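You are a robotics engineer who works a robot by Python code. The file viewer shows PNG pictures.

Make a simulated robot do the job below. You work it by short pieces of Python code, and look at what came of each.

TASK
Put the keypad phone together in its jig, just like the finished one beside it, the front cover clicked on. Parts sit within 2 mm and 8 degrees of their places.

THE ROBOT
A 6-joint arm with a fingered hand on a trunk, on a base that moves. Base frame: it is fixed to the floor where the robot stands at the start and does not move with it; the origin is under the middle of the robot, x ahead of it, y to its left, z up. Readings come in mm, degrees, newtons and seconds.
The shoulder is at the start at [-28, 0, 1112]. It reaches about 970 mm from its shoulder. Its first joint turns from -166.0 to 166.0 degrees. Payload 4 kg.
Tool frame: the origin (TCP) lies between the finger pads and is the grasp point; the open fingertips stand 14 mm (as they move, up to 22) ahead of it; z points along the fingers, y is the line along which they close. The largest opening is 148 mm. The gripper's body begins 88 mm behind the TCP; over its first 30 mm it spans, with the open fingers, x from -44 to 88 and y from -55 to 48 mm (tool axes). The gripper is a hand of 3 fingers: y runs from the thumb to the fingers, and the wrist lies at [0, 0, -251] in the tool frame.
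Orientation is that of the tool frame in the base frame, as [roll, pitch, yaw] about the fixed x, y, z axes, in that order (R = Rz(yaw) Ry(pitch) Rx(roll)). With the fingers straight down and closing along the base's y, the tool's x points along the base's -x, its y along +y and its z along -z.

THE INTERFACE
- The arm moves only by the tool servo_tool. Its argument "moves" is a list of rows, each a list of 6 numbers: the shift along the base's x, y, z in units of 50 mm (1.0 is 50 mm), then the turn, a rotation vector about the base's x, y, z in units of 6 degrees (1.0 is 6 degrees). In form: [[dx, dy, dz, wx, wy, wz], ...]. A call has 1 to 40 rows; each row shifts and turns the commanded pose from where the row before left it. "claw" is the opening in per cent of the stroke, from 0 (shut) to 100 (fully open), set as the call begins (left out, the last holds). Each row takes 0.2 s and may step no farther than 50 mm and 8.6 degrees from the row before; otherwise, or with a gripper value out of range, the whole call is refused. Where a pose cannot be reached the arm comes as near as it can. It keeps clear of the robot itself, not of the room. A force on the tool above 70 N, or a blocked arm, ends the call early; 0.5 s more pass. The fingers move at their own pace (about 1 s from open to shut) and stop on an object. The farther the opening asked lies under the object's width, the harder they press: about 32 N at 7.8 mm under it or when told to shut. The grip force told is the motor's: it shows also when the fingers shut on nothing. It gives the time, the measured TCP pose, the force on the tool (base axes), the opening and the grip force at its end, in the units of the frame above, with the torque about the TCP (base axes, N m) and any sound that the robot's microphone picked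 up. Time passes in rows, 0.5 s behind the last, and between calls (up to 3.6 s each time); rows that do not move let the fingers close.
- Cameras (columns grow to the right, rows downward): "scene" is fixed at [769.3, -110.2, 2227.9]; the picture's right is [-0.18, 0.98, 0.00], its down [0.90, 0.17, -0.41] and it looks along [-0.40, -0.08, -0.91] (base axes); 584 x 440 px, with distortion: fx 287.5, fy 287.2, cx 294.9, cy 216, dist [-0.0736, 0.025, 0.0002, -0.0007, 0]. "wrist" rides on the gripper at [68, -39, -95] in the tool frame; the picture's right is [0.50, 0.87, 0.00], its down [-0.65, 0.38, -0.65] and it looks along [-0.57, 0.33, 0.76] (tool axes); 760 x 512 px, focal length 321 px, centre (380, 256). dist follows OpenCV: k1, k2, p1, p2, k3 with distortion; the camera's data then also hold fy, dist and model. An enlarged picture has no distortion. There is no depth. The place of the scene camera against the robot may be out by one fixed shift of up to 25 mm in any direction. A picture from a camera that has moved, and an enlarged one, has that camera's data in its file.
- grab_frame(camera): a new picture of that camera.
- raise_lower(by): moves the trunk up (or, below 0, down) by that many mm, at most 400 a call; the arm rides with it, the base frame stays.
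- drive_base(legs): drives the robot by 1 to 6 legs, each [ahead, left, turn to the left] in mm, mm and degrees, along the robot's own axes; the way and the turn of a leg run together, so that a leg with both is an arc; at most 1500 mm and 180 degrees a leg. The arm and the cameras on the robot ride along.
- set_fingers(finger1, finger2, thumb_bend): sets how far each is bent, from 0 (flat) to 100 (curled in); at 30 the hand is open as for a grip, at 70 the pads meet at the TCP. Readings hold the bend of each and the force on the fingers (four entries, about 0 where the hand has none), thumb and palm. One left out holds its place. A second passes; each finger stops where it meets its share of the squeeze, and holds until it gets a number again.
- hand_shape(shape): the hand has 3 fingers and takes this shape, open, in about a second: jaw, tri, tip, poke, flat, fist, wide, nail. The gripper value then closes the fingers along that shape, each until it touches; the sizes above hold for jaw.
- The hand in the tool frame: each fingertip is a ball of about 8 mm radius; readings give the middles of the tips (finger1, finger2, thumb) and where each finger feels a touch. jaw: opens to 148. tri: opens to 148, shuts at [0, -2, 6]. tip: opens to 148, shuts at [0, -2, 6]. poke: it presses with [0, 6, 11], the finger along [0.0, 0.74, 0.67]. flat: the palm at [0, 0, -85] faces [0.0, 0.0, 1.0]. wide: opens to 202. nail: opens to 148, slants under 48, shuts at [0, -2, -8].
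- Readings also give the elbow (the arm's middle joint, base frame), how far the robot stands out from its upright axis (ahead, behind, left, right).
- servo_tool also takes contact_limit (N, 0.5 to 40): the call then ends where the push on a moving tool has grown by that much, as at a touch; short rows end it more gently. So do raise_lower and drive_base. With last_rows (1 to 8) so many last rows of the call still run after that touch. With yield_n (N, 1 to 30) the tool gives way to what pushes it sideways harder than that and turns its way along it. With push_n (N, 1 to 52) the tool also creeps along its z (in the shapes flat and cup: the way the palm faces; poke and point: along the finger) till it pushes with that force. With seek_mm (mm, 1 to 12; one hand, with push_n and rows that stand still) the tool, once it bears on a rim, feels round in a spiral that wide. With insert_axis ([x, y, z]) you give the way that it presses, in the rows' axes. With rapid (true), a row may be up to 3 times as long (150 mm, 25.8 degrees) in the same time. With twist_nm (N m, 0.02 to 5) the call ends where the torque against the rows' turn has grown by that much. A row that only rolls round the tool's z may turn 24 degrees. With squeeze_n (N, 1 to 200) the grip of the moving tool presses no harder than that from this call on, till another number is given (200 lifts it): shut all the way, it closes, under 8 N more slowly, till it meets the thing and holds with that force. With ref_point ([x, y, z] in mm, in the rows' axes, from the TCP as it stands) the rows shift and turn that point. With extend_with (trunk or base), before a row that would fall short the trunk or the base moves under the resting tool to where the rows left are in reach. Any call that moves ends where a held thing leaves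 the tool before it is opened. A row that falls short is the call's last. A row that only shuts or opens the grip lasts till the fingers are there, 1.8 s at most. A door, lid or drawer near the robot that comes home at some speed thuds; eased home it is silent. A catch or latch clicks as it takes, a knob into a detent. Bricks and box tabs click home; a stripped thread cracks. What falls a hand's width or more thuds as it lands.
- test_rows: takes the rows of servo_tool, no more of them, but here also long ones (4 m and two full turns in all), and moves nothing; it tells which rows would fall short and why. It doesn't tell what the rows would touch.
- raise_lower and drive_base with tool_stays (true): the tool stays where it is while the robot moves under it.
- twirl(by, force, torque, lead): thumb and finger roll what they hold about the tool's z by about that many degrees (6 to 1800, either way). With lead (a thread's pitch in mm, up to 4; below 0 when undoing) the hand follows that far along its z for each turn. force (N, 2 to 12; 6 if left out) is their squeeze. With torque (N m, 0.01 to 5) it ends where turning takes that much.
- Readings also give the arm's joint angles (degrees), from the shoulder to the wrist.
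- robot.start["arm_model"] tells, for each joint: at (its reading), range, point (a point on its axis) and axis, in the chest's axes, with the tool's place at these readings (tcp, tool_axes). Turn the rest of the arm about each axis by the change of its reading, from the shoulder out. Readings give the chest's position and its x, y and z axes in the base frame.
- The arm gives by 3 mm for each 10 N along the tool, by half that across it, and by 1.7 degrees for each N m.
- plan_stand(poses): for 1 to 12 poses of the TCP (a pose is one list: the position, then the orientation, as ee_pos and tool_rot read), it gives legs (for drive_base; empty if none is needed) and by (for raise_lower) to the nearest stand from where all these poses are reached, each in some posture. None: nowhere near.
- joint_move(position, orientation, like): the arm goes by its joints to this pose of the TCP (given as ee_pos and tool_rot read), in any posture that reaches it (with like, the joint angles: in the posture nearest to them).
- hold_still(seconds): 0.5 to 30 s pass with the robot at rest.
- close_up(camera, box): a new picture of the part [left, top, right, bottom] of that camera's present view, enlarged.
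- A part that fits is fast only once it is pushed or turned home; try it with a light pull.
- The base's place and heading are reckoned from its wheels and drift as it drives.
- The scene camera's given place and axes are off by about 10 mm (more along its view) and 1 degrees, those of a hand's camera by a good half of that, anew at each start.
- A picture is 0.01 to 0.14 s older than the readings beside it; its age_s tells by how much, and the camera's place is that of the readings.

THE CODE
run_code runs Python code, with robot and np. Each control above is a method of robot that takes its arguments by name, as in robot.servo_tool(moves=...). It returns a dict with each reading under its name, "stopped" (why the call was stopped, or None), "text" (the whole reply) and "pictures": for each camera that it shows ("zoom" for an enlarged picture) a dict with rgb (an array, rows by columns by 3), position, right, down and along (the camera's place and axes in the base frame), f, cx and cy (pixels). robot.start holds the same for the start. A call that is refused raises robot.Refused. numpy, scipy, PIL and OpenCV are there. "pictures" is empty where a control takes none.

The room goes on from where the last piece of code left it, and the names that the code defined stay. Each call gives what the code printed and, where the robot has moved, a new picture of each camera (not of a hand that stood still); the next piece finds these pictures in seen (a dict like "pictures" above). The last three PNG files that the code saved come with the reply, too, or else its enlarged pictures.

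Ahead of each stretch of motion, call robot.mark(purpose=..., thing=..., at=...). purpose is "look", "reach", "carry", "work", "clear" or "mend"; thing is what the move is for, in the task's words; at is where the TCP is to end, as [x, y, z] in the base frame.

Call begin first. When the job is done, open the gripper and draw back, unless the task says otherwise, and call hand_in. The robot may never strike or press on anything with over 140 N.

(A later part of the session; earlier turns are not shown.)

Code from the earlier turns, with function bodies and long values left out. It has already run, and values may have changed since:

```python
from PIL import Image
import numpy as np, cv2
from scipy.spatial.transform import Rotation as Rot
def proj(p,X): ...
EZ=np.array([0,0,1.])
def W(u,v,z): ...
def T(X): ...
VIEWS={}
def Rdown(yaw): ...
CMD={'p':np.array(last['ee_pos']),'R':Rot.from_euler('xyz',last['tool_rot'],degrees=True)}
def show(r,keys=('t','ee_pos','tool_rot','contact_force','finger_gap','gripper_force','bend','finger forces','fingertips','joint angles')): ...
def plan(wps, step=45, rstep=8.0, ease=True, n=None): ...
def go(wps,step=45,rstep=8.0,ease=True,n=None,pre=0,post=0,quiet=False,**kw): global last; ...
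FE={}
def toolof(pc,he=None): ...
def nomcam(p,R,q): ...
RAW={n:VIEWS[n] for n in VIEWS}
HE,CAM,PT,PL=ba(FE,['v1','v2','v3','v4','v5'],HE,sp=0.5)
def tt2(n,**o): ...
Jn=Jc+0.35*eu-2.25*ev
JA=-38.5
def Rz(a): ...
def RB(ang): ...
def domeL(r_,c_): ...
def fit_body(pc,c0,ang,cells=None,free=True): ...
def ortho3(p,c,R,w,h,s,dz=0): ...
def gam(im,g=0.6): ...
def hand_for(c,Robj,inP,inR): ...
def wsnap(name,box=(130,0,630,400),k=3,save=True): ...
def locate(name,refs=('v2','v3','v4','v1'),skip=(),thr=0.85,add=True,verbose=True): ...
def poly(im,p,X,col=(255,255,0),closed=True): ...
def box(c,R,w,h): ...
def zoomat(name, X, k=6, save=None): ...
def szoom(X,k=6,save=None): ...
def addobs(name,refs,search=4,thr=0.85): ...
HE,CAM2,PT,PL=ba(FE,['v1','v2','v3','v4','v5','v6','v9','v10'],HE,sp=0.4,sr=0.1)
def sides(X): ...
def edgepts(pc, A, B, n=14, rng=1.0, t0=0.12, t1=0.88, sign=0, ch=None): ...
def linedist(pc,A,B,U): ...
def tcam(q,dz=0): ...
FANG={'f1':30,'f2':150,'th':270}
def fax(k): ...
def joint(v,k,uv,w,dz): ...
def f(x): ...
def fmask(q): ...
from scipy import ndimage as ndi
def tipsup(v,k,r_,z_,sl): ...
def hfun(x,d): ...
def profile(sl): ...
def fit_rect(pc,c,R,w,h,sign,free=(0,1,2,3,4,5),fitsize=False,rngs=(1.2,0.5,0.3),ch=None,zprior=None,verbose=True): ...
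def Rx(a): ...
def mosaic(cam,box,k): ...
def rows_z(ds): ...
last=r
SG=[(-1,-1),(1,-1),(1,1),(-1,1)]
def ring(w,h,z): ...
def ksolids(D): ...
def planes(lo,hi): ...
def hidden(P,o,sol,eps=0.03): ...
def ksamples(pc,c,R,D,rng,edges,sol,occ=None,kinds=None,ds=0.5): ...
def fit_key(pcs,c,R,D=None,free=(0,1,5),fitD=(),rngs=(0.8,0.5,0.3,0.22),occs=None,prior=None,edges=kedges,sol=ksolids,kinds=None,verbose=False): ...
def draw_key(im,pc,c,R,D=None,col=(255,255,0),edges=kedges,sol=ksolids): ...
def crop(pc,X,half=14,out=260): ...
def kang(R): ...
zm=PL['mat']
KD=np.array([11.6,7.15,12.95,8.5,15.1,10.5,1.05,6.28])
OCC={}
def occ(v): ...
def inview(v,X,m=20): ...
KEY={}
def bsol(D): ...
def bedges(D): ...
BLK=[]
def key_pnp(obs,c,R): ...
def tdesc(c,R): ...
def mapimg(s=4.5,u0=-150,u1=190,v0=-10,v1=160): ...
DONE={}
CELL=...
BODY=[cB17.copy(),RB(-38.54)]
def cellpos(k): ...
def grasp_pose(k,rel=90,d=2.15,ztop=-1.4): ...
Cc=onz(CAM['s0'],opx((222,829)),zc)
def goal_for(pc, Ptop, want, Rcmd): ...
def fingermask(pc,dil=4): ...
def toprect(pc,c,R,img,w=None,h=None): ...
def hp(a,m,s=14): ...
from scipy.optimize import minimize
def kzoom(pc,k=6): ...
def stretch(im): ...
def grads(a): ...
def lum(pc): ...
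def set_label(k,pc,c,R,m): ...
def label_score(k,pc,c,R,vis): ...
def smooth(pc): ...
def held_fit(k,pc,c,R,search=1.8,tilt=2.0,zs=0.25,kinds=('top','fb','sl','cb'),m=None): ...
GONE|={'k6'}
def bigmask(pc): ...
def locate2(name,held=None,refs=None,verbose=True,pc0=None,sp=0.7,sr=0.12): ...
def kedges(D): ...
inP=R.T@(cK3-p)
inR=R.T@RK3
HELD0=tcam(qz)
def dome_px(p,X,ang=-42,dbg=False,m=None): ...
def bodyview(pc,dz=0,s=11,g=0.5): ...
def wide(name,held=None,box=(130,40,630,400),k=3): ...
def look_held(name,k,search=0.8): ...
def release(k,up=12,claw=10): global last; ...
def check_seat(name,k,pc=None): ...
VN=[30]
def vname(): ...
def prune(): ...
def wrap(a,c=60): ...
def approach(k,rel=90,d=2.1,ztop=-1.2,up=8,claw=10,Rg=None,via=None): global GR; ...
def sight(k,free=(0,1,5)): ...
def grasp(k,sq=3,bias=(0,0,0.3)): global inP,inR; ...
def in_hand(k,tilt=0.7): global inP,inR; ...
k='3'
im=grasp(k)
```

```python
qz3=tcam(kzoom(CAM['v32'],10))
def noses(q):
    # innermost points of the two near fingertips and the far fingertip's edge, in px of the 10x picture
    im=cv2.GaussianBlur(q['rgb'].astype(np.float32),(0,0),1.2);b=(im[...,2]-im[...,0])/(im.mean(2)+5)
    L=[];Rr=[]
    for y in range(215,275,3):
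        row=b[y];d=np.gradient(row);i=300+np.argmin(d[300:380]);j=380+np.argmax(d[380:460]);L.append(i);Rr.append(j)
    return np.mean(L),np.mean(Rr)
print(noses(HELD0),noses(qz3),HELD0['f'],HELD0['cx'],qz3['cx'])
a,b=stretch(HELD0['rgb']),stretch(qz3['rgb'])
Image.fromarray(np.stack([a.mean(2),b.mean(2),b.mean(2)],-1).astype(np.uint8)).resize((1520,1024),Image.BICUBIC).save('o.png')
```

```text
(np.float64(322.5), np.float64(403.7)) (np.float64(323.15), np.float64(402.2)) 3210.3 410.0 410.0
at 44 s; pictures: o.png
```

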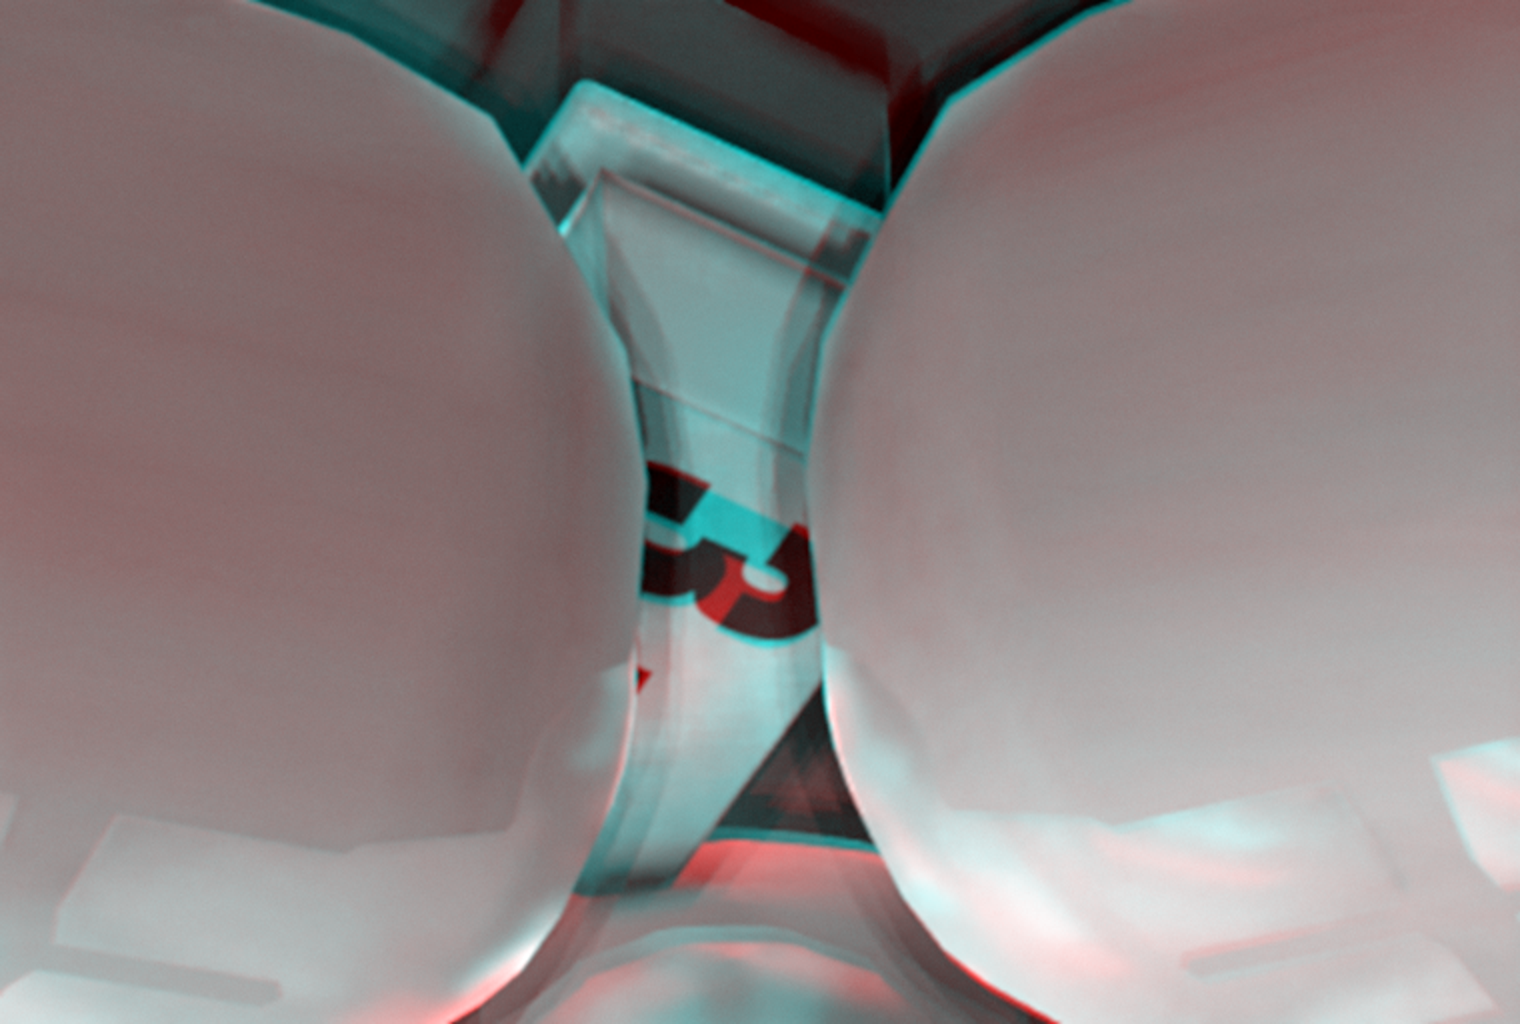

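```python
def centre_fix(x0=-0.1,w=0.8):
    global inP
    o=tcam(VIEWS['v1'])['position'];top=inP+KD[7]*inR[:,2];d=top-o;t=(x0-top[0])/d[0]*w
    inP=inP+t*d;print('top in tool now',inP+KD[7]*inR[:,2])
def carry(k,h=7,lift=8,via=None):
    pT,RT=hand_for(cellpos(k),BODY[1],inP,inR);robot.mark(purpose='carry',thing=f'key {k}',at=list(pT))
    p0=CMD['p'].copy();d=pT-p0;d[2]=0;L=np.linalg.norm(d);hv=pT+h*EZ
    dR=(RT*CMD['R'].inv()).as_rotvec()
    y0=wrap(CMD['R'].as_euler('xyz',degrees=True)[2]);y1=wrap(RT.as_euler('xyz',degrees=True)[2])
    if abs(y1-y0)>180: dR=dR-2*np.pi*dR/np.linalg.norm(dR)
    sl=lambda a:Rot.from_rotvec(a*dR)*CMD['R']
    wps=[(p0+lift*EZ,CMD['R']),(np.r_[(p0+6/L*d)[:2],max(884,p0[2]+lift+8)],sl(0.1)),(np.r_[(p0+max(22/L,0.25)*d)[:2],898],sl(0.4)),(np.r_[(p0+0.6*d)[:2],901],sl(0.75)),(hv+6*EZ-10/L*d,RT),(hv,RT)]
    r=go(wps,step=28,quiet=True);show(r,('t','contact_force','finger_gap','finger forces','joint angles'))
    return look(k)
LK={}
def look(k):
    pc,c_,R_,off,im=look_held(vname(),k);LK.update(pc=pc,c=c_,R=R_,off=off);return im
def aim(k,h,bias=(0,0,0)):
    # commanded pose that puts the held key centred and square, h above the cell's floor
    p,R=toolof(LK['pc']);dy=kang(BODY[1])-kang(LK['R']);dR=Rot.from_euler('z',dy if abs(dy)>0.8 else 0,degrees=True)
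    pn=cellpos(k)+h*EZ+BODY[1]@np.array(bias,float)+dR.apply(p-LK['c'])
    return CMD['p']+pn-p,dR*CMD['R']
centre_fix()
im=carry(k);Image.fromarray(im).save('o.png')
```

```text
top in tool now [-0.18 -1.86 -0.9 ]
stopped: None | T [ 76.02 -81.84 890.9 ] | t: 45.9 | contact_force: [0.5, -0.6, 0.3] | finger_gap: 5.8 | finger forces: [2.7, 2.7, 0.0, 0.0, 2.7, 0.0] | joint angles: [32.4, 19.2, 0.0, 126.5, 8.3, 27.2, -1.3]
  >> touch: [[5.3, 2.0, -0.2], [-5.2, 1.8, -0.1], [0.4, -5.7, -0.5]]
v33 ['t10', 't11', 'd00', 'f01', 'f02', 'd10', 'f11', 'f12', 'd20', 'f21', 'd21', 'd30', 'd31', 'd40', 'd41', 'd42', 'd50', 'd51', 'd52', 's3'] 7 objs; px err 0.14 tool-cmd [ 0.83 -0.27 -1.18] rot [-0.18  0.07 -0.1 ]
ncc 0.95 label shift [ 0.12 -0.06] 0.3; edge inl 1.00; change [ 0.08 -0.15  0.01] [-0.37 -0.2  -0.03]
key in cell [ 0.93 -0.43  5.83] yaw 0.09 tilt [-0.37  0.29]
at 46 s; pictures: scene, wrist, o.png
```

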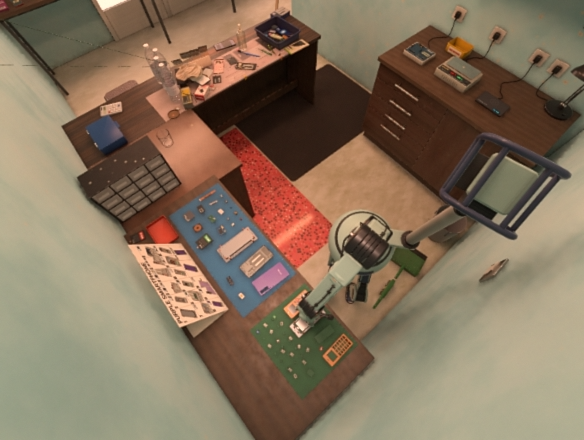

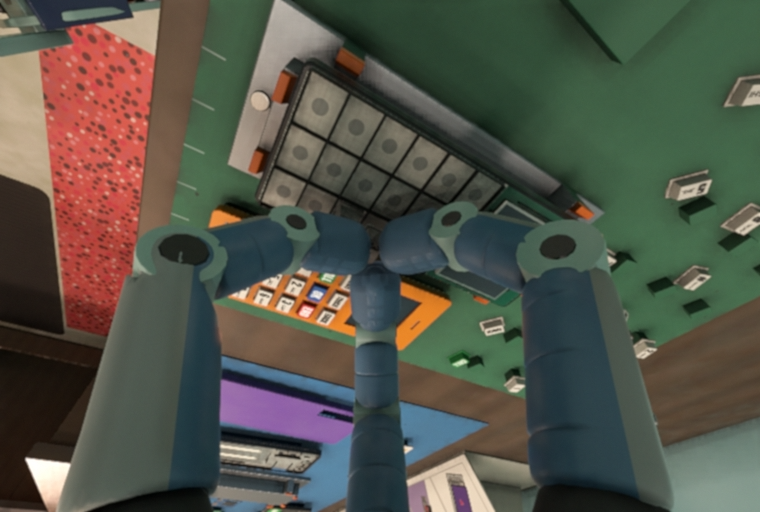

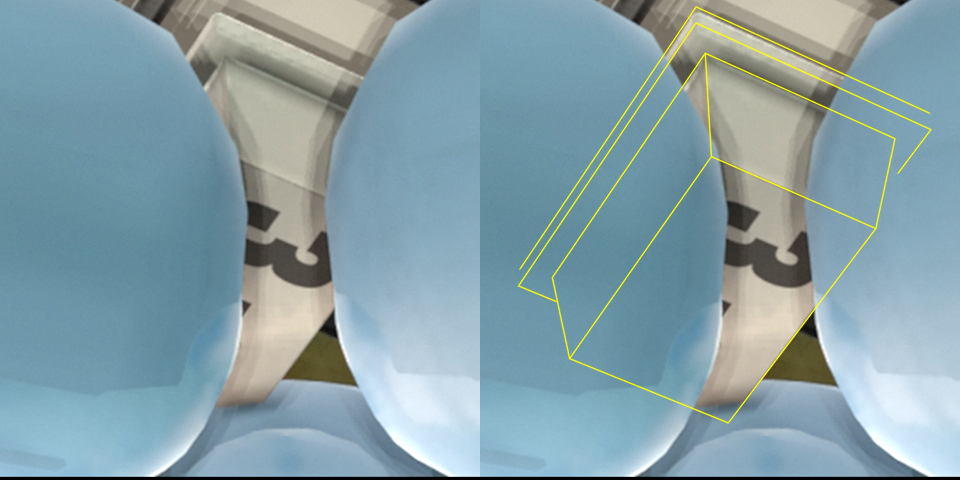

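```python
tg,Rg=aim(k,0.6);t1=tg+4.5*EZ
rows1,p1,_=plan([(t1,Rg)],n=1)
rows=rows1+rows_z([-0.5]*9)
r=robot.servo_tool(moves=rows,contact_limit=1.5);last=r;show(r,('t','ee_pos','contact_force','finger_gap','finger forces'))
CMD['p']=tg.copy();CMD['R']=Rg
if r['stopped']: CMD['p'][2]=r['ee_pos'][2]
im=look(k);Image.fromarray(im).save('o.png')
```

```text
stopped: stopped in row 10: the force on the tool changed by as much as was asked; the commanded pose now lies on the row's line, as far along as the tool got | T [ 74.77 -82.22 885.7 ] | t: 48.7 | ee_pos: [628.0, -85.4, 885.7] | contact_force: [0.4, 0.0, 0.4] | finger_gap: 6.2 | finger forces: [3.0, 3.0, 0.1, 0.0, 3.7, 0.0]
  >> touch: [[6.3, 2.0, 0.5], [-6.2, 2.0, -0.1], [-0.6, -7.2, -0.7]]
v34 ['t10', 't11', 'f01', 'f02', 'f10', 'd10', 'f11', 'f12', 'd20', 'f21', 'd21', 'd30', 'd31', 'd40', 'd41', 'd50', 'd51', 'd52', 's3'] 7 objs; px err 0.19 tool-cmd [ 0.31 -0.89 -0.31] rot [-0.1   0.01 -0.15]
ncc 0.94 label shift [0.21 0.2 ] 0.9; edges  inl 0.91; change [ 0.23 -0.09  0.01] [-1.91 -0.44 -0.15]
key in cell [-0.39 -0.55  1.62] yaw -0.04 tilt [-0.57  1.94]
at 49 s; pictures: scene, wrist, o.png
```

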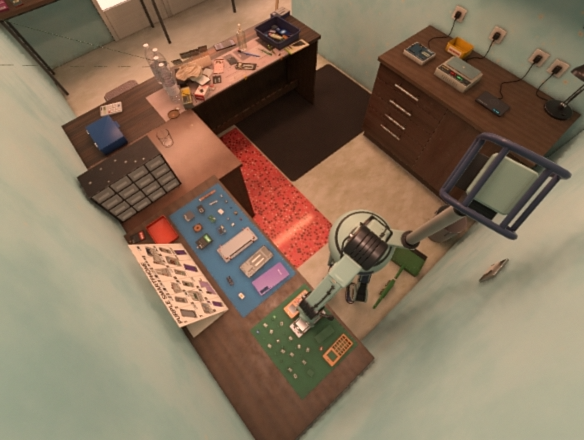

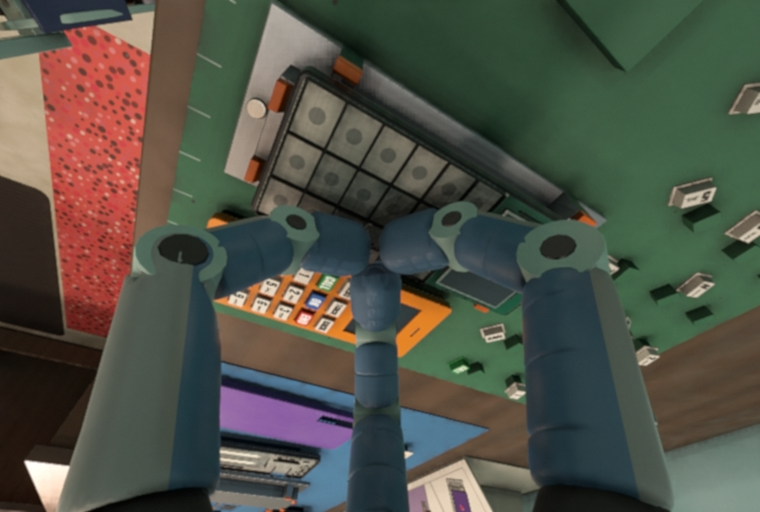

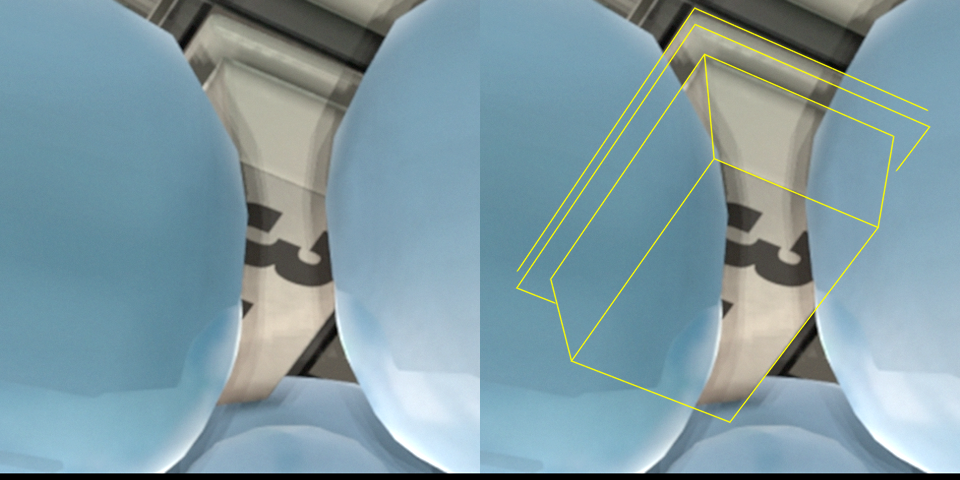

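```python
sh=BODY[1]@np.array([0.3,0.35,0.4])
r=go([(CMD['p']+sh,CMD['R'])],n=1,quiet=True);show(r,('t','ee_pos','contact_force','finger forces'))
im=look(k);Image.fromarray(im).save('o.png')
```

```text
stopped: None | T [ 74.04 -80.23 886.5 ] | t: 49.4 | ee_pos: [630.0, -86.1, 886.5] | contact_force: [-0.3, 0.3, 0.4] | finger forces: [2.1, 2.6, 0.0, 0.1, 2.7, 0.0]
  >> touch: [[5.5, 1.9, -0.2], [-5.6, 2.5, -0.3], [2.3, -5.7, -1.1]]
v35 ['t10', 't11', 'd00', 'f01', 'f02', 'f10', 'd10', 'f11', 'f12', 'd20', 'f21', 'd21', 'd30', 'd31', 'd40', 'd41', 'd50', 'd51', 'd52', 's3'] 7 objs; px err 0.13 tool-cmd [ 0.25 -0.28 -0.63] rot [-0.02  0.09 -0.14]
ncc 0.93 label shift [-0.51 -0.  ] 1.6; edge inl 1.00; change [-0.07 -0.25  0.01] [-2.29 -3.28  0.58]
key in cell [-0.45  0.24  1.69] yaw 0.67 tilt [-3.32  2.27]
at 49 s; pictures: scene, wrist, o.png
```

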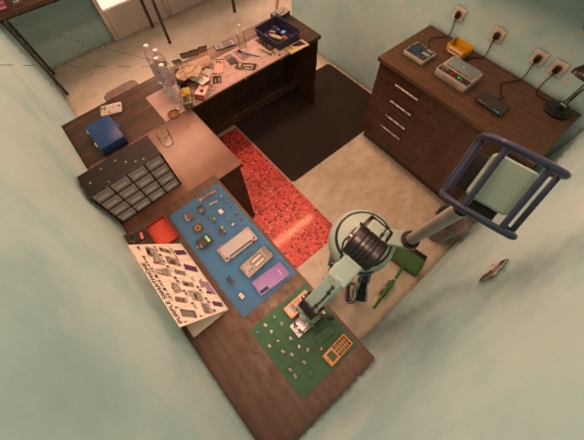

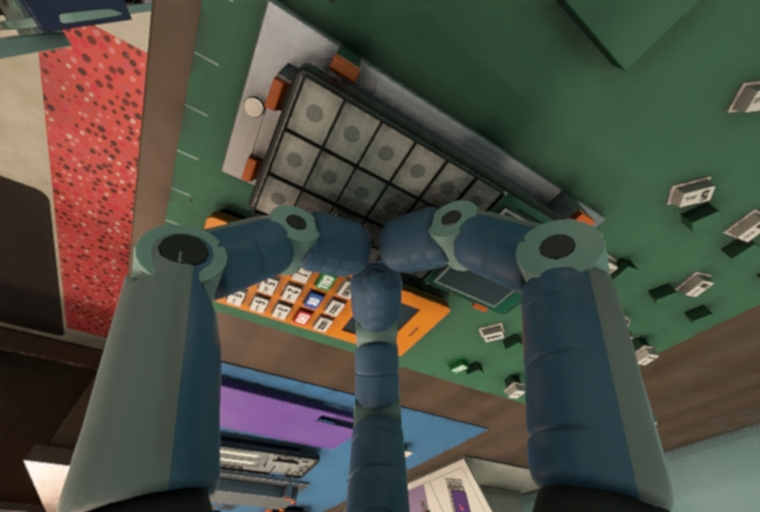

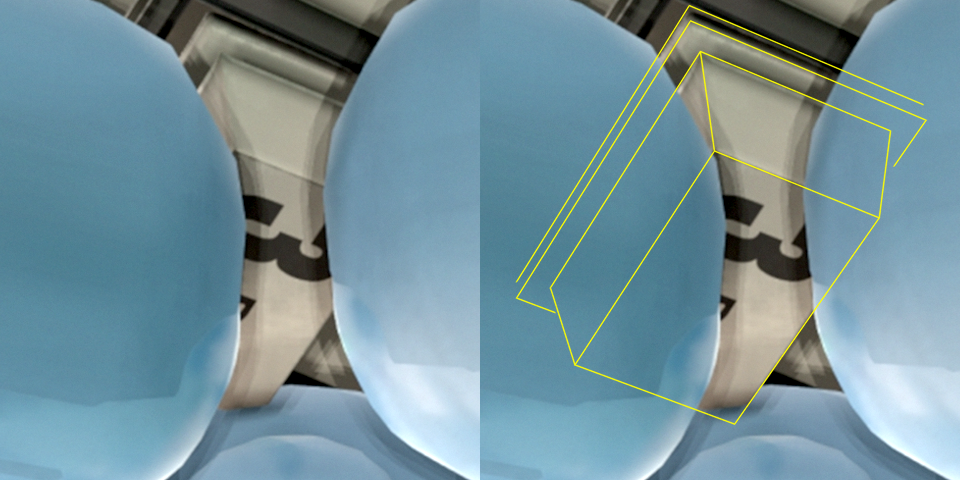

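```python
def label_fit(k,q,c,R,m,free=(0,1,2,3,4,5),search=1.8):
    vis=cv2.GaussianBlur((~ndi.binary_dilation(m,iterations=3)).astype(np.float32),(0,0),2);sc_=np.array([1,1,1,10,10,10.])
    def pose(x,fr):
        d=np.zeros(6);d[list(fr)]=x;d=d*sc_;R_=R@Rot.from_rotvec(np.radians(d[3:])).as_matrix()
        return c+R@d[:3]+KD[7]*(R[:,2]-R_[:,2]),R_
    best=max((label_score(k,q,*pose([dx,dy],(0,1)),vis),dx,dy) for dx in np.arange(-search,search+.01,0.25) for dy in np.arange(-search,search+.01,0.25))
    nm=lambda x0,fr,st:minimize(lambda x:-label_score(k,q,*pose(x,fr),vis),x0,method='Nelder-Mead',options=dict(xatol=0.004,fatol=2e-5,maxfev=900,initial_simplex=np.array(x0)+np.r_[np.zeros((1,len(x0))),np.eye(len(x0))*st]))
    s1=nm([best[1],best[2],0],(0,1,5),0.15);s2=nm([s1.x[0],s1.x[1],0,0,s1.x[2]],(0,1,3,4,5),0.2)
    return pose(s1.x,(0,1,5)),-s1.fun,pose(s2.x,(0,1,3,4,5)),-s2.fun
def check_seat(name,k,pc=None):
    pc=wide(name,k) if pc is None else pc
    q=zoomat(name,cellpos(k)+3*EZ,k=8);m=fingermask(q,dil=8)
    (c1,R1),n1,(c2,R2),n2=label_fit(k,q,cellpos(k),BODY[1],m)
    print('SEAT',k,'if flat: offset',(BODY[1].T@(c1-cellpos(k)))[:2],'yaw',round(kang(R1)-kang(BODY[1]),1),'ncc',round(n1,3),'| free tilt',np.degrees((BODY[1].T@R2)[:2,2]),'ncc',round(n2,3))
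    DONE[k]=(c1,R1);qq=crop(q,cellpos(k)+3*EZ,11,480);im=stretch(qq['rgb']);im2=im.copy();draw_key(im2,qq,c1,R1)
    return np.hstack([im,im2])
release(k)
im=check_seat(vname(),k);Image.fromarray(im).save('o.png')
```

```text
stopped: None | T [ 73.81 -82.62 898.7 ] | t: 51.0 | ee_pos: [628.3, -84.4, 898.7] | contact_force: [-0.2, 0.0, -0.6] | finger_gap: 14.6 | fingertips: [[14.2, 7.5, -7.2], [-12.6, 8.6, -7.6], [-0.1, -15.2, -8.2]]
v36 ['t11', 'f00', 'd00', 'f01', 'f02', 'd10', 'f11', 'd11', 'f12', 'd20', 'f21', 'd21', 'd30', 'd31', 'd40', 'd41', 'd42', 'd50', 'd51', 'd52', 's3'] 6 objs; px err 0.07 tool-cmd [ 0.19 -0.66  0.09] rot [-0.04  0.15 -0.1 ]
SEAT 3 if flat: offset [-0.37  0.39] yaw -0.7 ncc 0.975 | free tilt [1.06 0.5 ] ncc 0.992
at 51 s; pictures: scene, wrist, o.png
```

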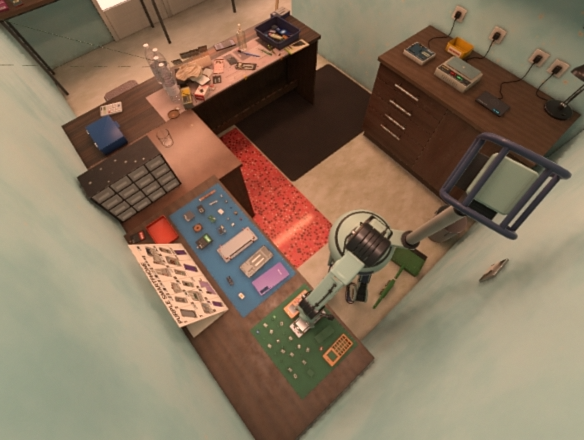

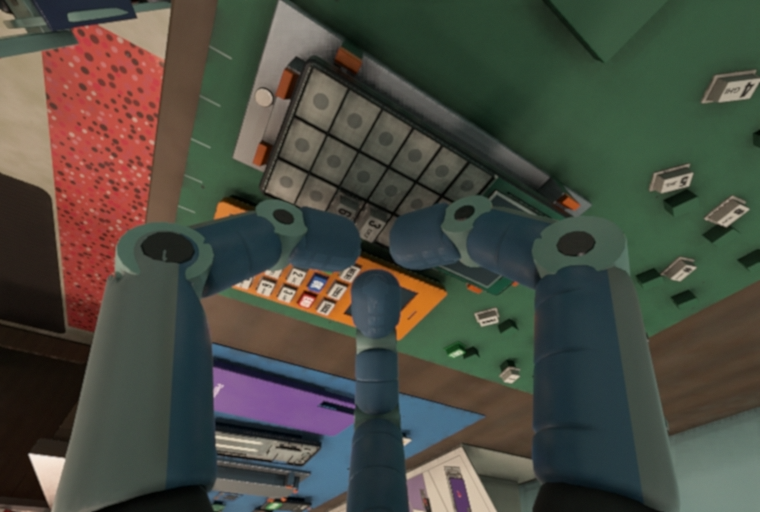

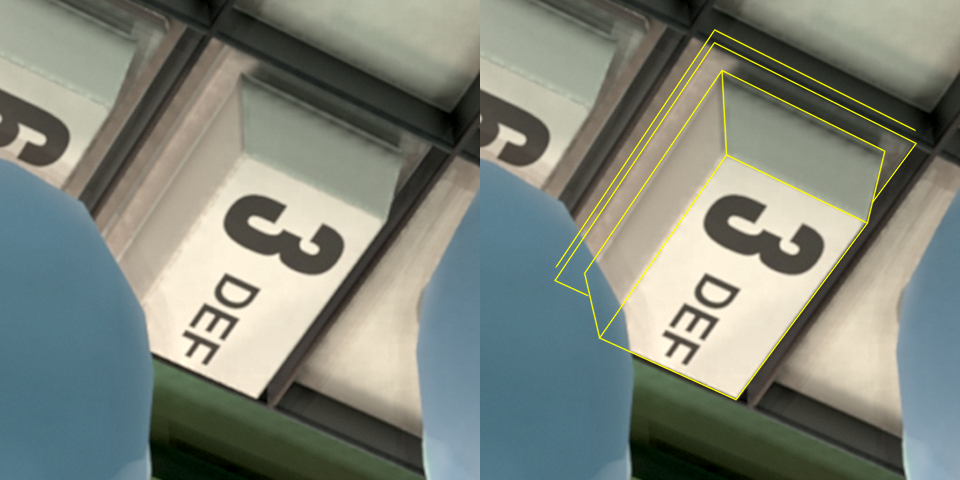

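```python
def boxpts(c,R,w,h,z1,z0=0,n=0.6):
    xs=np.linspace(-w/2,w/2,int(w/n)+2);ys=np.linspace(-h/2,h/2,int(h/n)+2)
    P=[[x,y,z1] for x in xs for y in ys[[0,-1]]]+[[x,y,z1] for x in xs[[0,-1]] for y in ys]+[[x,y,z1] for x in xs[::3] for y in ys[::3]]
    P+=[[a*w/2,b*h/2,z] for a,b in SG for z in np.linspace(z0,z1,9)]
    return c+np.array(P)@R.T
def obstacles(skip=()):
    O=[(f'blk{i}',boxpts(c,R,10.5,7.2,8)) for i,(c,R) in enumerate(BLK)]
    for kk,(c,R) in KEY.items():
        if kk not in DONE and kk not in skip: O.append((kk,np.vstack([boxpts(c,R,KD[0],KD[1],KD[7]),boxpts(c,R,KD[4],KD[5],1.05)])))
    O.append(('jig',np.vstack([boxpts(Jn*[1,1,0]+zm*EZ,RB(JA),38,141,25,n=1.5),boxpts(Jn*[1,1,0]+zm*EZ,RB(JA),65,131,29,n=1.5)])))
    O.append(('cover',boxpts(Cc*[1,1,0]+zm*EZ,RB(-35.5),58,134,9.4,n=1.5)))
    O.append(('fin',boxpts(W(139,-75,zm),RB(-38),58,134,12,n=1.5)))
    O.append(('riser',boxpts(W(-114.5,67,zm),RB(-31),28,23,8,n=1.5)))
    return O
def segd(P,A,B):
    t=np.clip((P-A)@(B-A)/((B-A)@(B-A)),0,1);return np.linalg.norm(P-A-t[:,None]*(B-A),axis=1)
def fdist(P,r_,fs=('f1','f2','th')):
    d=np.full(len(P),99.)
    for kk in fs:
        er,_=fax(kk);z=np.array([0,0,1.]);A=er*(r_+2.2)-8*z;B=er*(r_+21.5)-14*z;C=er*(r_+41)-42*z
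        d=np.minimum(d,np.minimum(segd(P,A,B)-9.4,segd(P,B,C)-10.5))
    return d
def clearance(p,R,rs,O):
    best=(99,None)
    for n,P in O:
        Q=(P-p)@R
        if np.linalg.norm(Q[:,:2],axis=1).min()>75: continue
        d=min(fdist(Q,r_).min() for r_ in rs)
        if d<best[0]: best=(round(float(d),1),n)
    return best
# flush side (key frame direction) -> offset of the key's centre toward that finger
SIDES={270:2.1,90:2.1,180:0.2,0:0.2}
def grip_frame(k,side,finger='th',ztop=-1.5):
    c,R=KEY[k];yaw=wrap(kang(R)-90+side+FANG[finger]);want=fax(finger)[0]*SIDES[side]+[0,0,ztop]
    Rg=Rdown(yaw);return c+KD[7]*EZ-Rg.as_matrix()@want,Rg,want,yaw
for kk in KEY:
    if kk in DONE or kk in('*','BACK'): continue
    O=obstacles((kk,));print(kk,{s:clearance(*(lambda g:(g[0],g[1].as_matrix()))(grip_frame(kk,s)),(11,13,15),O) for s in SIDES},round(grip_frame(kk,270)[3]))
```

```text
MENU {270: (-1.2, '*'), 90: (5.5, 'blk4'), 180: (6.5, '*'), 0: (-1.6, '*')} 38
# {270: (-3.2, 'blk6'), 90: (-4.6, 'blk6'), 180: (-4.6, 'blk6'), 0: (0.3, 'blk6')} 68
2 {270: (5.3, 'blk13'), 90: (5.5, 'blk13'), 180: (5.5, 'blk13'), 0: (2.3, 'BACK')} 67
OK {270: (3.3, '1'), 90: (4.4, 'blk14'), 180: (4.0, 'blk14'), 0: (4.3, 'blk14')} 51
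9 {270: (3.4, '1'), 90: (4.0, 'blk15'), 180: (1.5, '1'), 0: (5.1, 'blk15')} 3
1 {270: (5.3, 'blk16'), 90: (3.7, 'OK'), 180: (1.8, '9'), 0: (5.5, 'blk16')} 64
8 {270: (-4.6, 'blk5'), 90: (-1.8, 'blk5'), 180: (-4.6, 'blk5'), 0: (-2.1, 'blk5')} 61
0 {270: (0.9, 'riser'), 90: (-3.0, 'blk8'), 180: (0.1, 'riser'), 0: (-1.8, 'blk8')} 54
5 {270: (-4.2, 'blk9'), 90: (-4.6, 'blk9'), 180: (-0.5, 'blk9'), 0: (-4.6, 'blk9')} 11
7 {270: (-9.3, 'jig'), 90: (-4.6, 'blk10'), 180: (-6.8, 'jig'), 0: (-4.6, 'blk10')} 51
TORCH {270: (-4.6, 'jig'), 90: (-2.7, 'blk17'), 180: (-0.1, 'fin'), 0: (-4.5, 'blk17')} 15
CALL {270: (-4.6, 'blk12'), 90: (-4.6, 'blk12'), 180: (-0.8, 'blk12'), 0: (-4.6, 'blk12')} 37
END {270: (3.4, 'blk8'), 90: (-1.3, '4'), 180: (1.1, 'blk8'), 0: (-2.5, '4')} 177
4 {270: (-0.4, 'blk8'), 90: (-1.5, 'END'), 180: (5.2, '5'), 0: (-2.4, 'END')} -1
at 51 s; pictures: none, as the robot has not moved
```

```python
PC=np.array([-0.1,0.05,0])
def approach(k,side=270,finger='th',ztop=-1.5,up=8,claw=10,off=(0,0,0),via=None,Rtilt=None):
    global GR
    g,Rg,want,yaw=grip_frame(k,side,finger,ztop);want=want+PC+np.array(off,float)
    if Rtilt is not None: Rg=Rtilt*Rg
    c,R=KEY[k];g=c+KD[7]*R[:,2]-Rg.as_matrix()@want;GR=dict(k=k,want=want,R=Rg,finger=finger,side=side)
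    robot.mark(purpose='reach',thing=f'key {k}',at=list(g))
    p0=CMD['p'].copy();pre=g+up*EZ
    dR=(Rg*CMD['R'].inv()).as_rotvec();y0=wrap(CMD['R'].as_euler('xyz',degrees=True)[2])
    if abs(yaw-y0)>180: dR=dR-2*np.pi*dR/np.linalg.norm(dR)
    sl=lambda a:Rot.from_rotvec(a*dR)*CMD['R']
    if via is None:
        dd=pre-p0;L=np.linalg.norm(dd[:2]);f_=max(0.55,1-22/L);m1=p0+0.3*dd;m1[2]=max(p0[2],897);m2=p0+f_*dd;m2[2]=max(888,pre[2]+12)
        m3=p0+(0.75+0.25*f_)*dd;m3[2]=pre[2]+0.45*(m2[2]-pre[2])
        via=[(m1,sl(0.35)),(m2,sl(0.9)),(m3,Rg)]
    r=go(via+[(pre,Rg)],step=32,claw=claw,quiet=True);show(r,('t','tool_rot','contact_force','finger_gap','joint angles'))
    return sight(k)
def centre_fix(w=0.8):
    global inP
    et=fax(GR['finger'])[1];o=tcam(VIEWS['v1'])['position'];top=inP+KD[7]*inR[:,2];d=top-o;t=((PC-top)@et)/(d@et)*w
    inP=inP+t*d;print('top in tool now',inP+KD[7]*inR[:,2])
def drop_h(k,margin=0.7):
    O=[(kk,boxpts(cellpos(kk),BODY[1],KD[0]+1,KD[1]+1,KD[7])) for kk in DONE if kk!=k]
    for h in np.arange(0.6,7,0.1):
        p,R=hand_for(cellpos(k)+h*EZ,BODY[1],inP,inR)
        if clearance(p,R.as_matrix(),(10.5,12,15),O)[0]>=margin: return round(float(h),1)
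def pick_carry(k,**kw):
    im1=approach(k,**kw);im2=grasp(k,bias=(0,0,0.2))
    if im2 is None: Image.fromarray(im1).save('o.png');return False
    Image.fromarray(np.hstack([im1,im2])).save('o.png');return True
def lower(k,h=None,bias=(0,0,0)):
    h=drop_h(k) if h is None else h;LK['h']=h;tg,Rg=aim(k,h,bias);dz=CMD['p'][2]-tg[2]
    wps=[(tg+0.45*dz*EZ,Rg),(tg,Rg)] if dz>2.5 else [(tg,Rg)]
    r=go(wps,n=len(wps),ease=False,quiet=True);print('release height',h);show(r,('t','contact_force','finger forces'))
    return look(k)
def add_feature(k,name):
    c,R=DONE[k];X=c+KD[7]*EZ;pc=CAM[name];u=proj(pc,X)
    FE['c'+k]=dict(X=X,obs={name:u},plane=None);PT['c'+k]=X;GONE.add('d%d%d'%CELL[k])
def let_go(k,claw=10):
    release(k,claw=claw);n=vname();im=check_seat(n,k);GONE.add('d%d%d'%CELL[k]);return im
GONE|={'d32','d22'}
k='9';ok=pick_carry(k)
```

```text
stopped: None | T [122.02  96.44 871.6 ] | t: 53.1 | tool_rot: [-179.9, -0.1, 2.7] | contact_force: [0.3, -0.2, 0.4] | finger_gap: 14.8 | joint angles: [39.7, 40.2, 0.0, 88.8, 7.7, 44.9, 42.8]
v37 ['k2', 's5'] 8 objs; px err 0.16 tool-cmd [0.79 0.79 0.37] rot [ 0.1   0.1  -0.04]
key moved in map [ 0.23 -0.09  0.  ] 0.07 inl 0.87 top in tool [-0.39 -3.06  6.87]
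stopped: None | T [122.55  94.54 862.7 ] | t: 53.9 | contact_force: [-0.5, -0.2, 0.4] | finger forces: [0.1, 0.0, 0.0, 0.0, 0.0, 0.0]
stopped: None | T [122.28  94.71 863.2 ] | t: 54.8 | contact_force: [0.2, -0.6, 0.7] | finger_gap: 6.1 | finger forces: [2.9, 2.7, 0.0, 0.0, 3.3, 0.1] | fingertips: [[9.8, 6.1, -7.6], [-8.8, 6.2, -8.1], [-0.4, -11.9, -8.8]]
  >> touch: [[7.2, 2.7, -0.2], [-5.2, 2.0, 0.1], [0.0, -5.6, -0.8]]
v38 ['k2', 's5'] 9 objs; px err 0.23 tool-cmd [ 0.97 -0.15  0.52] rot [ 0.16  0.06 -0.12]
ncc 0.88 label shift [ 0.17 -0.16] -0.7; edges [('fb', 12), ('sl', 21), ('cb', 8), ('top', 4), ('top', 27), ('top', 15), ('fb', 25), ('cb', 21)] inl 0.99; change [ 0.05 -0.16  0.  ] [ 0.06  0.76 -0.44]
top in tool [ 0.59 -1.71 -1.15] yaw in tool -179.5
at 55 s; pictures: scene, wrist, o.png
```

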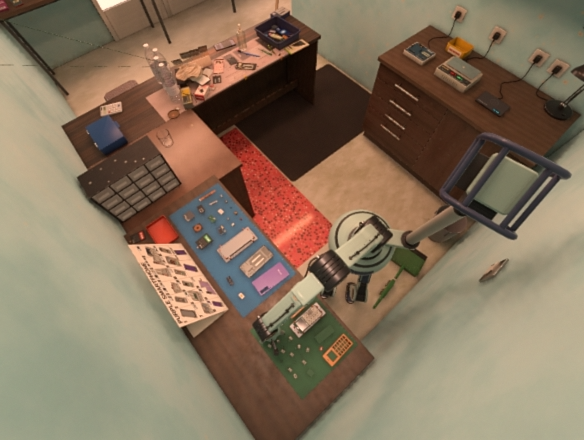

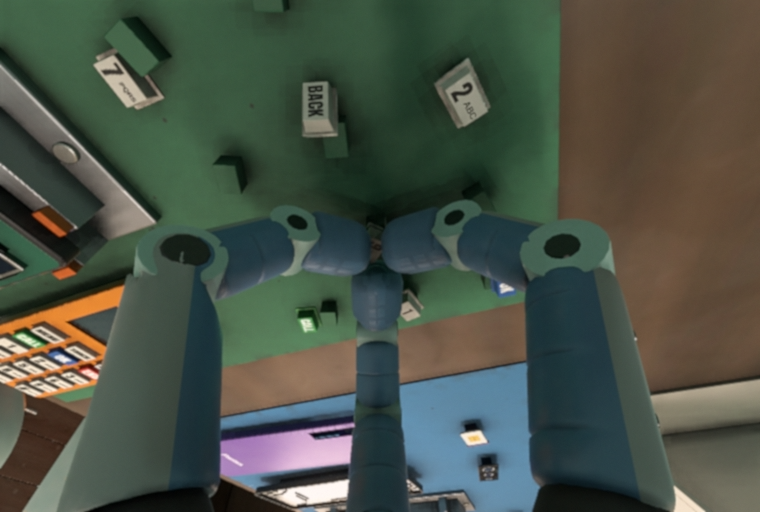

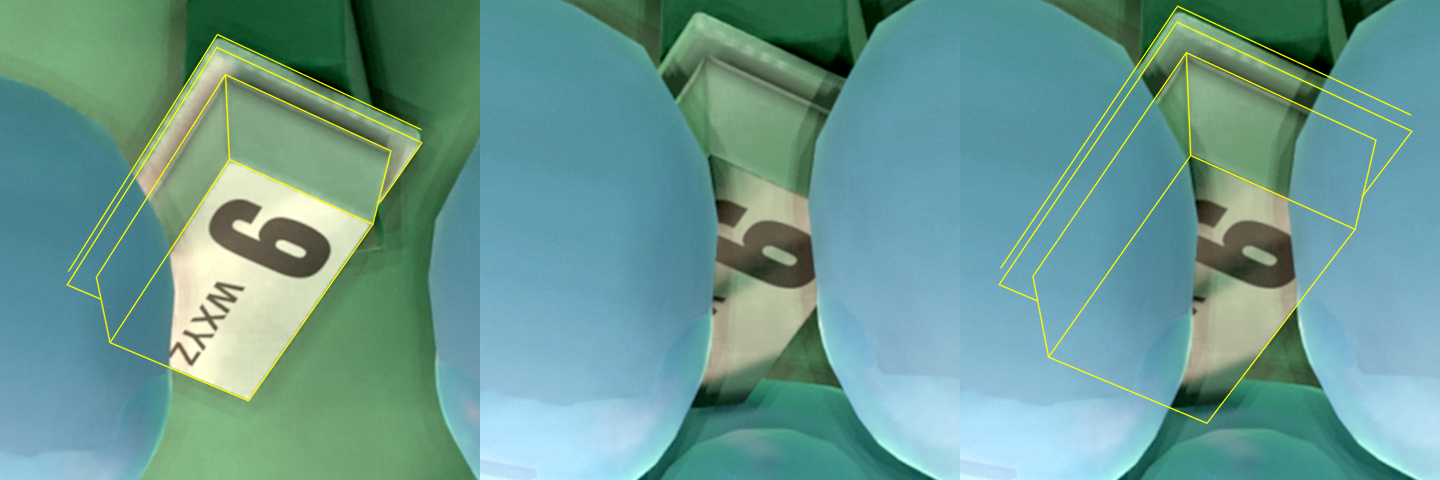

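```python
def noses(q):
    im=cv2.GaussianBlur(q['rgb'].astype(np.float32),(0,0),1.2);L=[];Rr=[]
    for y in range(205,262,3):
        row=im[y];d=np.linalg.norm(np.gradient(np.log(row+8),axis=0),axis=1);fl=row[225:245].mean(0);fr=row[495:515].mean(0)
        nb=lambda v:v/v.sum(-1,keepdims=True)
        dl=np.linalg.norm(nb(row)-nb(fl),axis=1);dr=np.linalg.norm(nb(row)-nb(fr),axis=1)
        i=250+np.argmax(dl[250:400]>0.075);j=490-np.argmax(dr[490:340:-1]>0.075)
        L.append(i-5+np.argmax(d[i-5:i+5]));Rr.append(j-4+np.argmax(d[j-4:j+6]))
    return np.median(L),np.median(Rr)
def Sfun(P,Rk,s=0.4):
    cs=P+ring(KD[0],KD[1],KD[7])@Rk.T
    return sum((cs@fax(f_)[0]).max() for f_ in ('f1','th'))-2*s*(P+KD[7]*Rk[:,2])[2]
def gapmm(q): l,r_=noses(q);return (r_-l)/3210*118/0.866
R6=Rot.from_euler('x',180,degrees=True).as_matrix()@Rz(180)
GC=gapmm(HELD0)-Sfun(np.array([-0.08,-2.04,-1.25])-KD[7]*R6[:,2],R6);print(noses(HELD0),noses(qz3),GC)
def depth_fix(q,w=0.75,lim=0.9):
    global inP
    o=tcam(VIEWS['v1'])['position'];d=inP+KD[7]*inR[:,2]-o;d=d/d[2]
    e=gapmm(q)-GC-Sfun(inP,inR);dz=e/(Sfun(inP+d,inR)-Sfun(inP,inR))
    inP=inP+w*np.clip(dz,-lim,lim)*d;print('gap says dz',round(dz,2),'top in tool now',inP+KD[7]*inR[:,2])
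depth_fix(kzoom(CAM['v38'],10))
im=carry(k,h=7.5);Image.fromarray(im).save('o.png')
```

```text
(np.float64(321.0), np.float64(404.0)) (np.float64(323.0), np.float64(403.0)) -8.812966299624904
gap says dz -0.08 top in tool now [ 0.63 -1.73 -1.21]
stopped: None | T [  75.78 -106.39  892.7 ] | t: 57.3 | contact_force: [0.4, 0.0, 0.7] | finger_gap: 6.0 | finger forces: [2.5, 2.3, 0.0, 0.0, 2.4, 0.1] | joint angles: [31.9, 17.0, 0.0, 130.6, 8.7, 25.8, -1.2]
  >> touch: [[7.7, 2.9, -0.5], [-6.4, 1.8, 0.3], [0.9, -6.3, -1.3]]
v39 ['t10', 't11', 'd02', 'd10', 'f12', 'd20', 'f21', 'd30', 'd40', 'd41', 'd50', 'd51'] 3 objs; px err 0.14 tool-cmd [-0.07  0.53  0.01] rot [-0.12  0.25  0.08]
ncc 0.93 label shift [-0.09 -0.41] -1.2; edg inl 1.00; change [-0.14 -0.1   0.01] [ 2.56  0.14 -0.46]
key in cell [-0.2   0.45  7.51] yaw -0.36 tilt [ 0.15 -2.84]
at 57 s; pictures: scene, wrist, o.png
```

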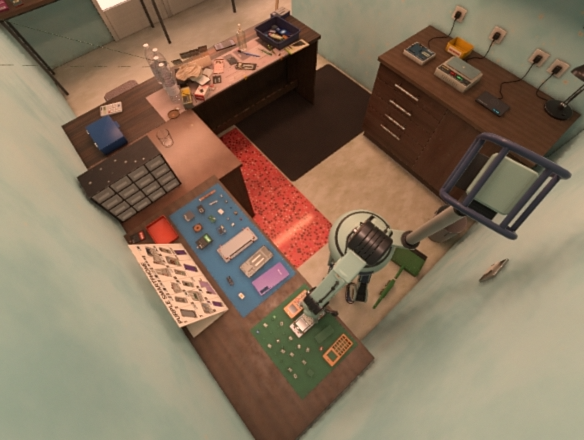

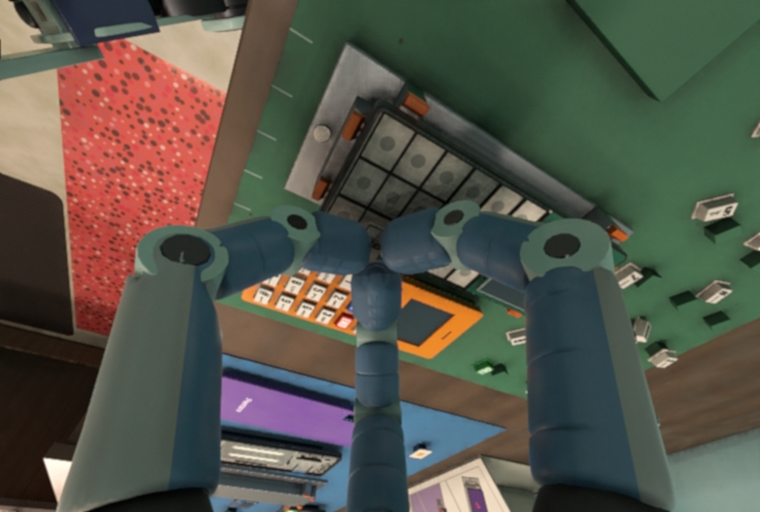

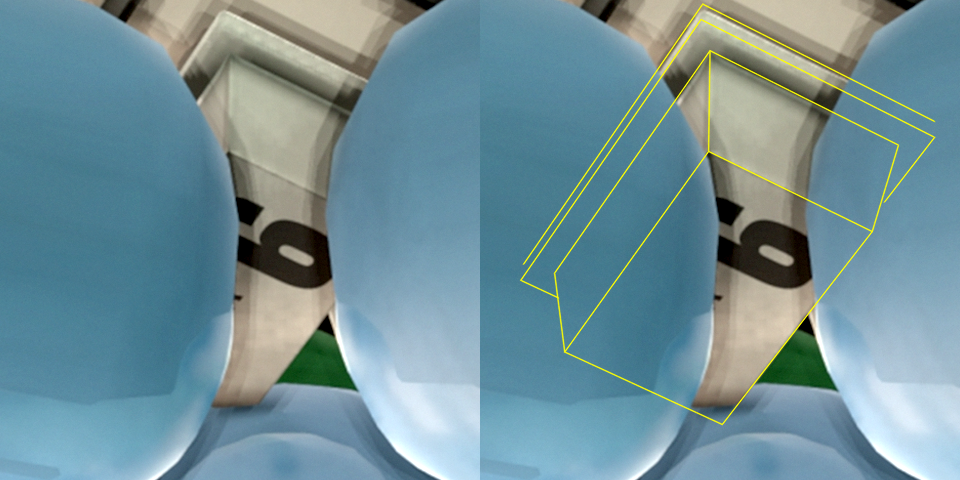

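```python
def look_held(name,k,search=0.8):
    global inP,inR
    pc=wide(name,k);p,R=toolof(pc);qz=kzoom(pc,10)
    c_,R_,info,im=held_fit(k,qz,p+R@inP,R@inR,search=search,zs=0.03,tilt=1.0);print(info[:44],info[info.index('inl'):])
    inP=R.T@(c_-p);inR=R.T@R_
    cm=c_+1.5*(R_[:,2]-EZ)
    off=BODY[1].T@(cm-cellpos(k));print('key in cell',off,'yaw',round(kang(R_)-kang(BODY[1]),2),'tilt',np.degrees((BODY[1].T@R_)[:2,2]))
    return pc,cm,R_,off,im
im=lower(k);Image.fromarray(im).save('o.png')
```

```text
release height 2.5
stopped: None | T [  76.82 -106.71  885.5 ] | t: 58.2 | contact_force: [0.4, -0.9, 1.6] | finger forces: [2.8, 3.7, 0.0, 0.1, 2.6, 0.1]
  >> touch: [[6.7, 2.0, -1.5], [-4.4, 3.2, 0.0], [1.6, -5.8, -0.9]]
v40 ['t10', 't11', 'd02', 'd10', 'f12', 'd12', 'd20', 'f21', 'f30', 'd30', 'd40', 'd41', 'd50', 'd51'] 2 objs; px err 0.16 tool-cmd [ 0.52  0.35 -0.58] rot [-0.06  0.16  0.08]
ncc 0.93 label shift [-0.11 -0.45] -1.3; edg inl 0.98; change [-0.14 -0.06  0.01] [ 3.19  0.01 -0.23]
key in cell [ 0.59 -0.24  1.91] yaw -0.18 tilt [ 0.04 -3.37]
at 58 s; pictures: scene, wrist, o.png
```

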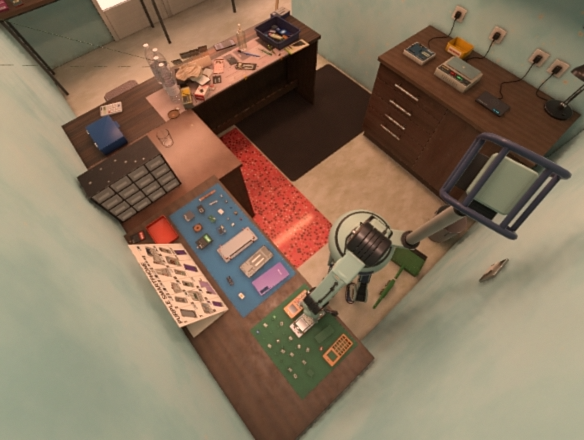

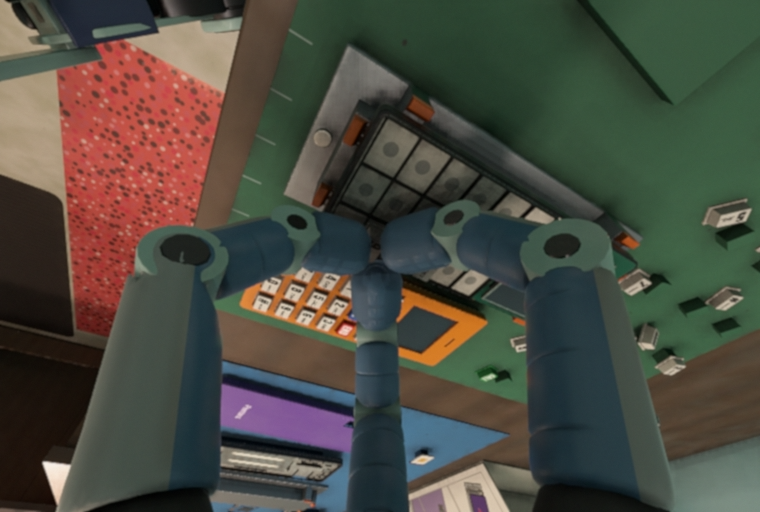

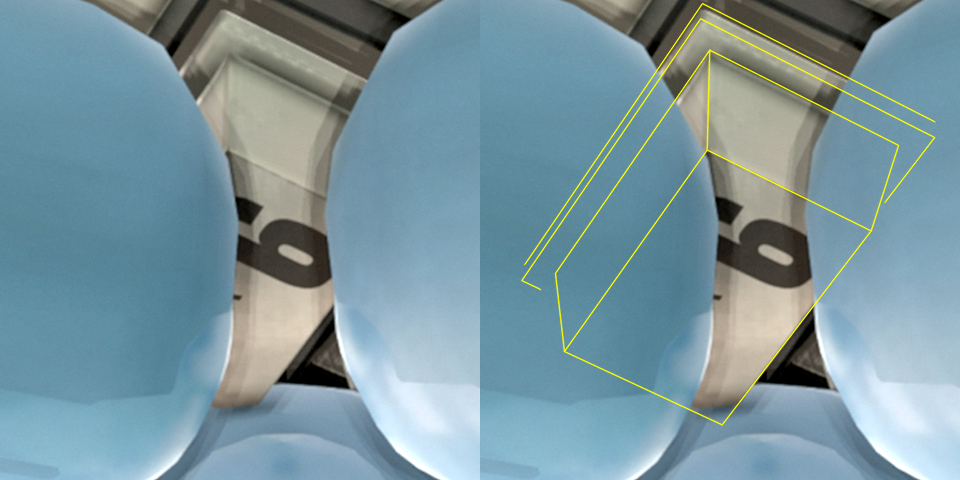

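```python
def trim(k,h=None):
    off=LK['off'];h=LK['h'] if h is None else h
    sh=BODY[1]@np.array([-0.9*off[0],-0.9*off[1],h-off[2]])
    r=go([(CMD['p']+sh,CMD['R'])],n=1,quiet=True);show(r,('t','contact_force','finger forces'));return look(k)
im=trim(k,2.6)
if np.abs(LK['off'][:2]).max()<0.5:
    im=let_go(k)
Image.fromarray(im).save('o.png')
```

```text
stopped: None | T [  75.96 -107.55  886.5 ] | t: 58.6 | contact_force: [0.5, 0.4, 0.3] | finger forces: [2.2, 2.2, 0.0, 0.1, 2.4, 0.0]
  >> touch: [[7.7, 2.3, -1.4], [-6.3, 2.4, -0.4], [1.6, -5.8, -0.4]]
v41 ['t10', 't11', 'd02', 'f12', 'd12', 'd20', 'f21', 'd30', 'd40', 'd41', 'd50', 'd51'] 3 objs; px err 0.15 tool-cmd [ 1.15  0.07 -0.26] rot [-0.04  0.13  0.08]
ncc 0.95 label shift [0.01 0.05] 1.0; edges  inl 0.97; change [-0.03  0.02  0.  ] [0.14 0.07 0.43]
key in cell [ 0.66 -0.3   2.93] yaw 0.21 tilt [ 0.12 -3.48]
at 59 s; pictures: scene, wrist, o.png
```

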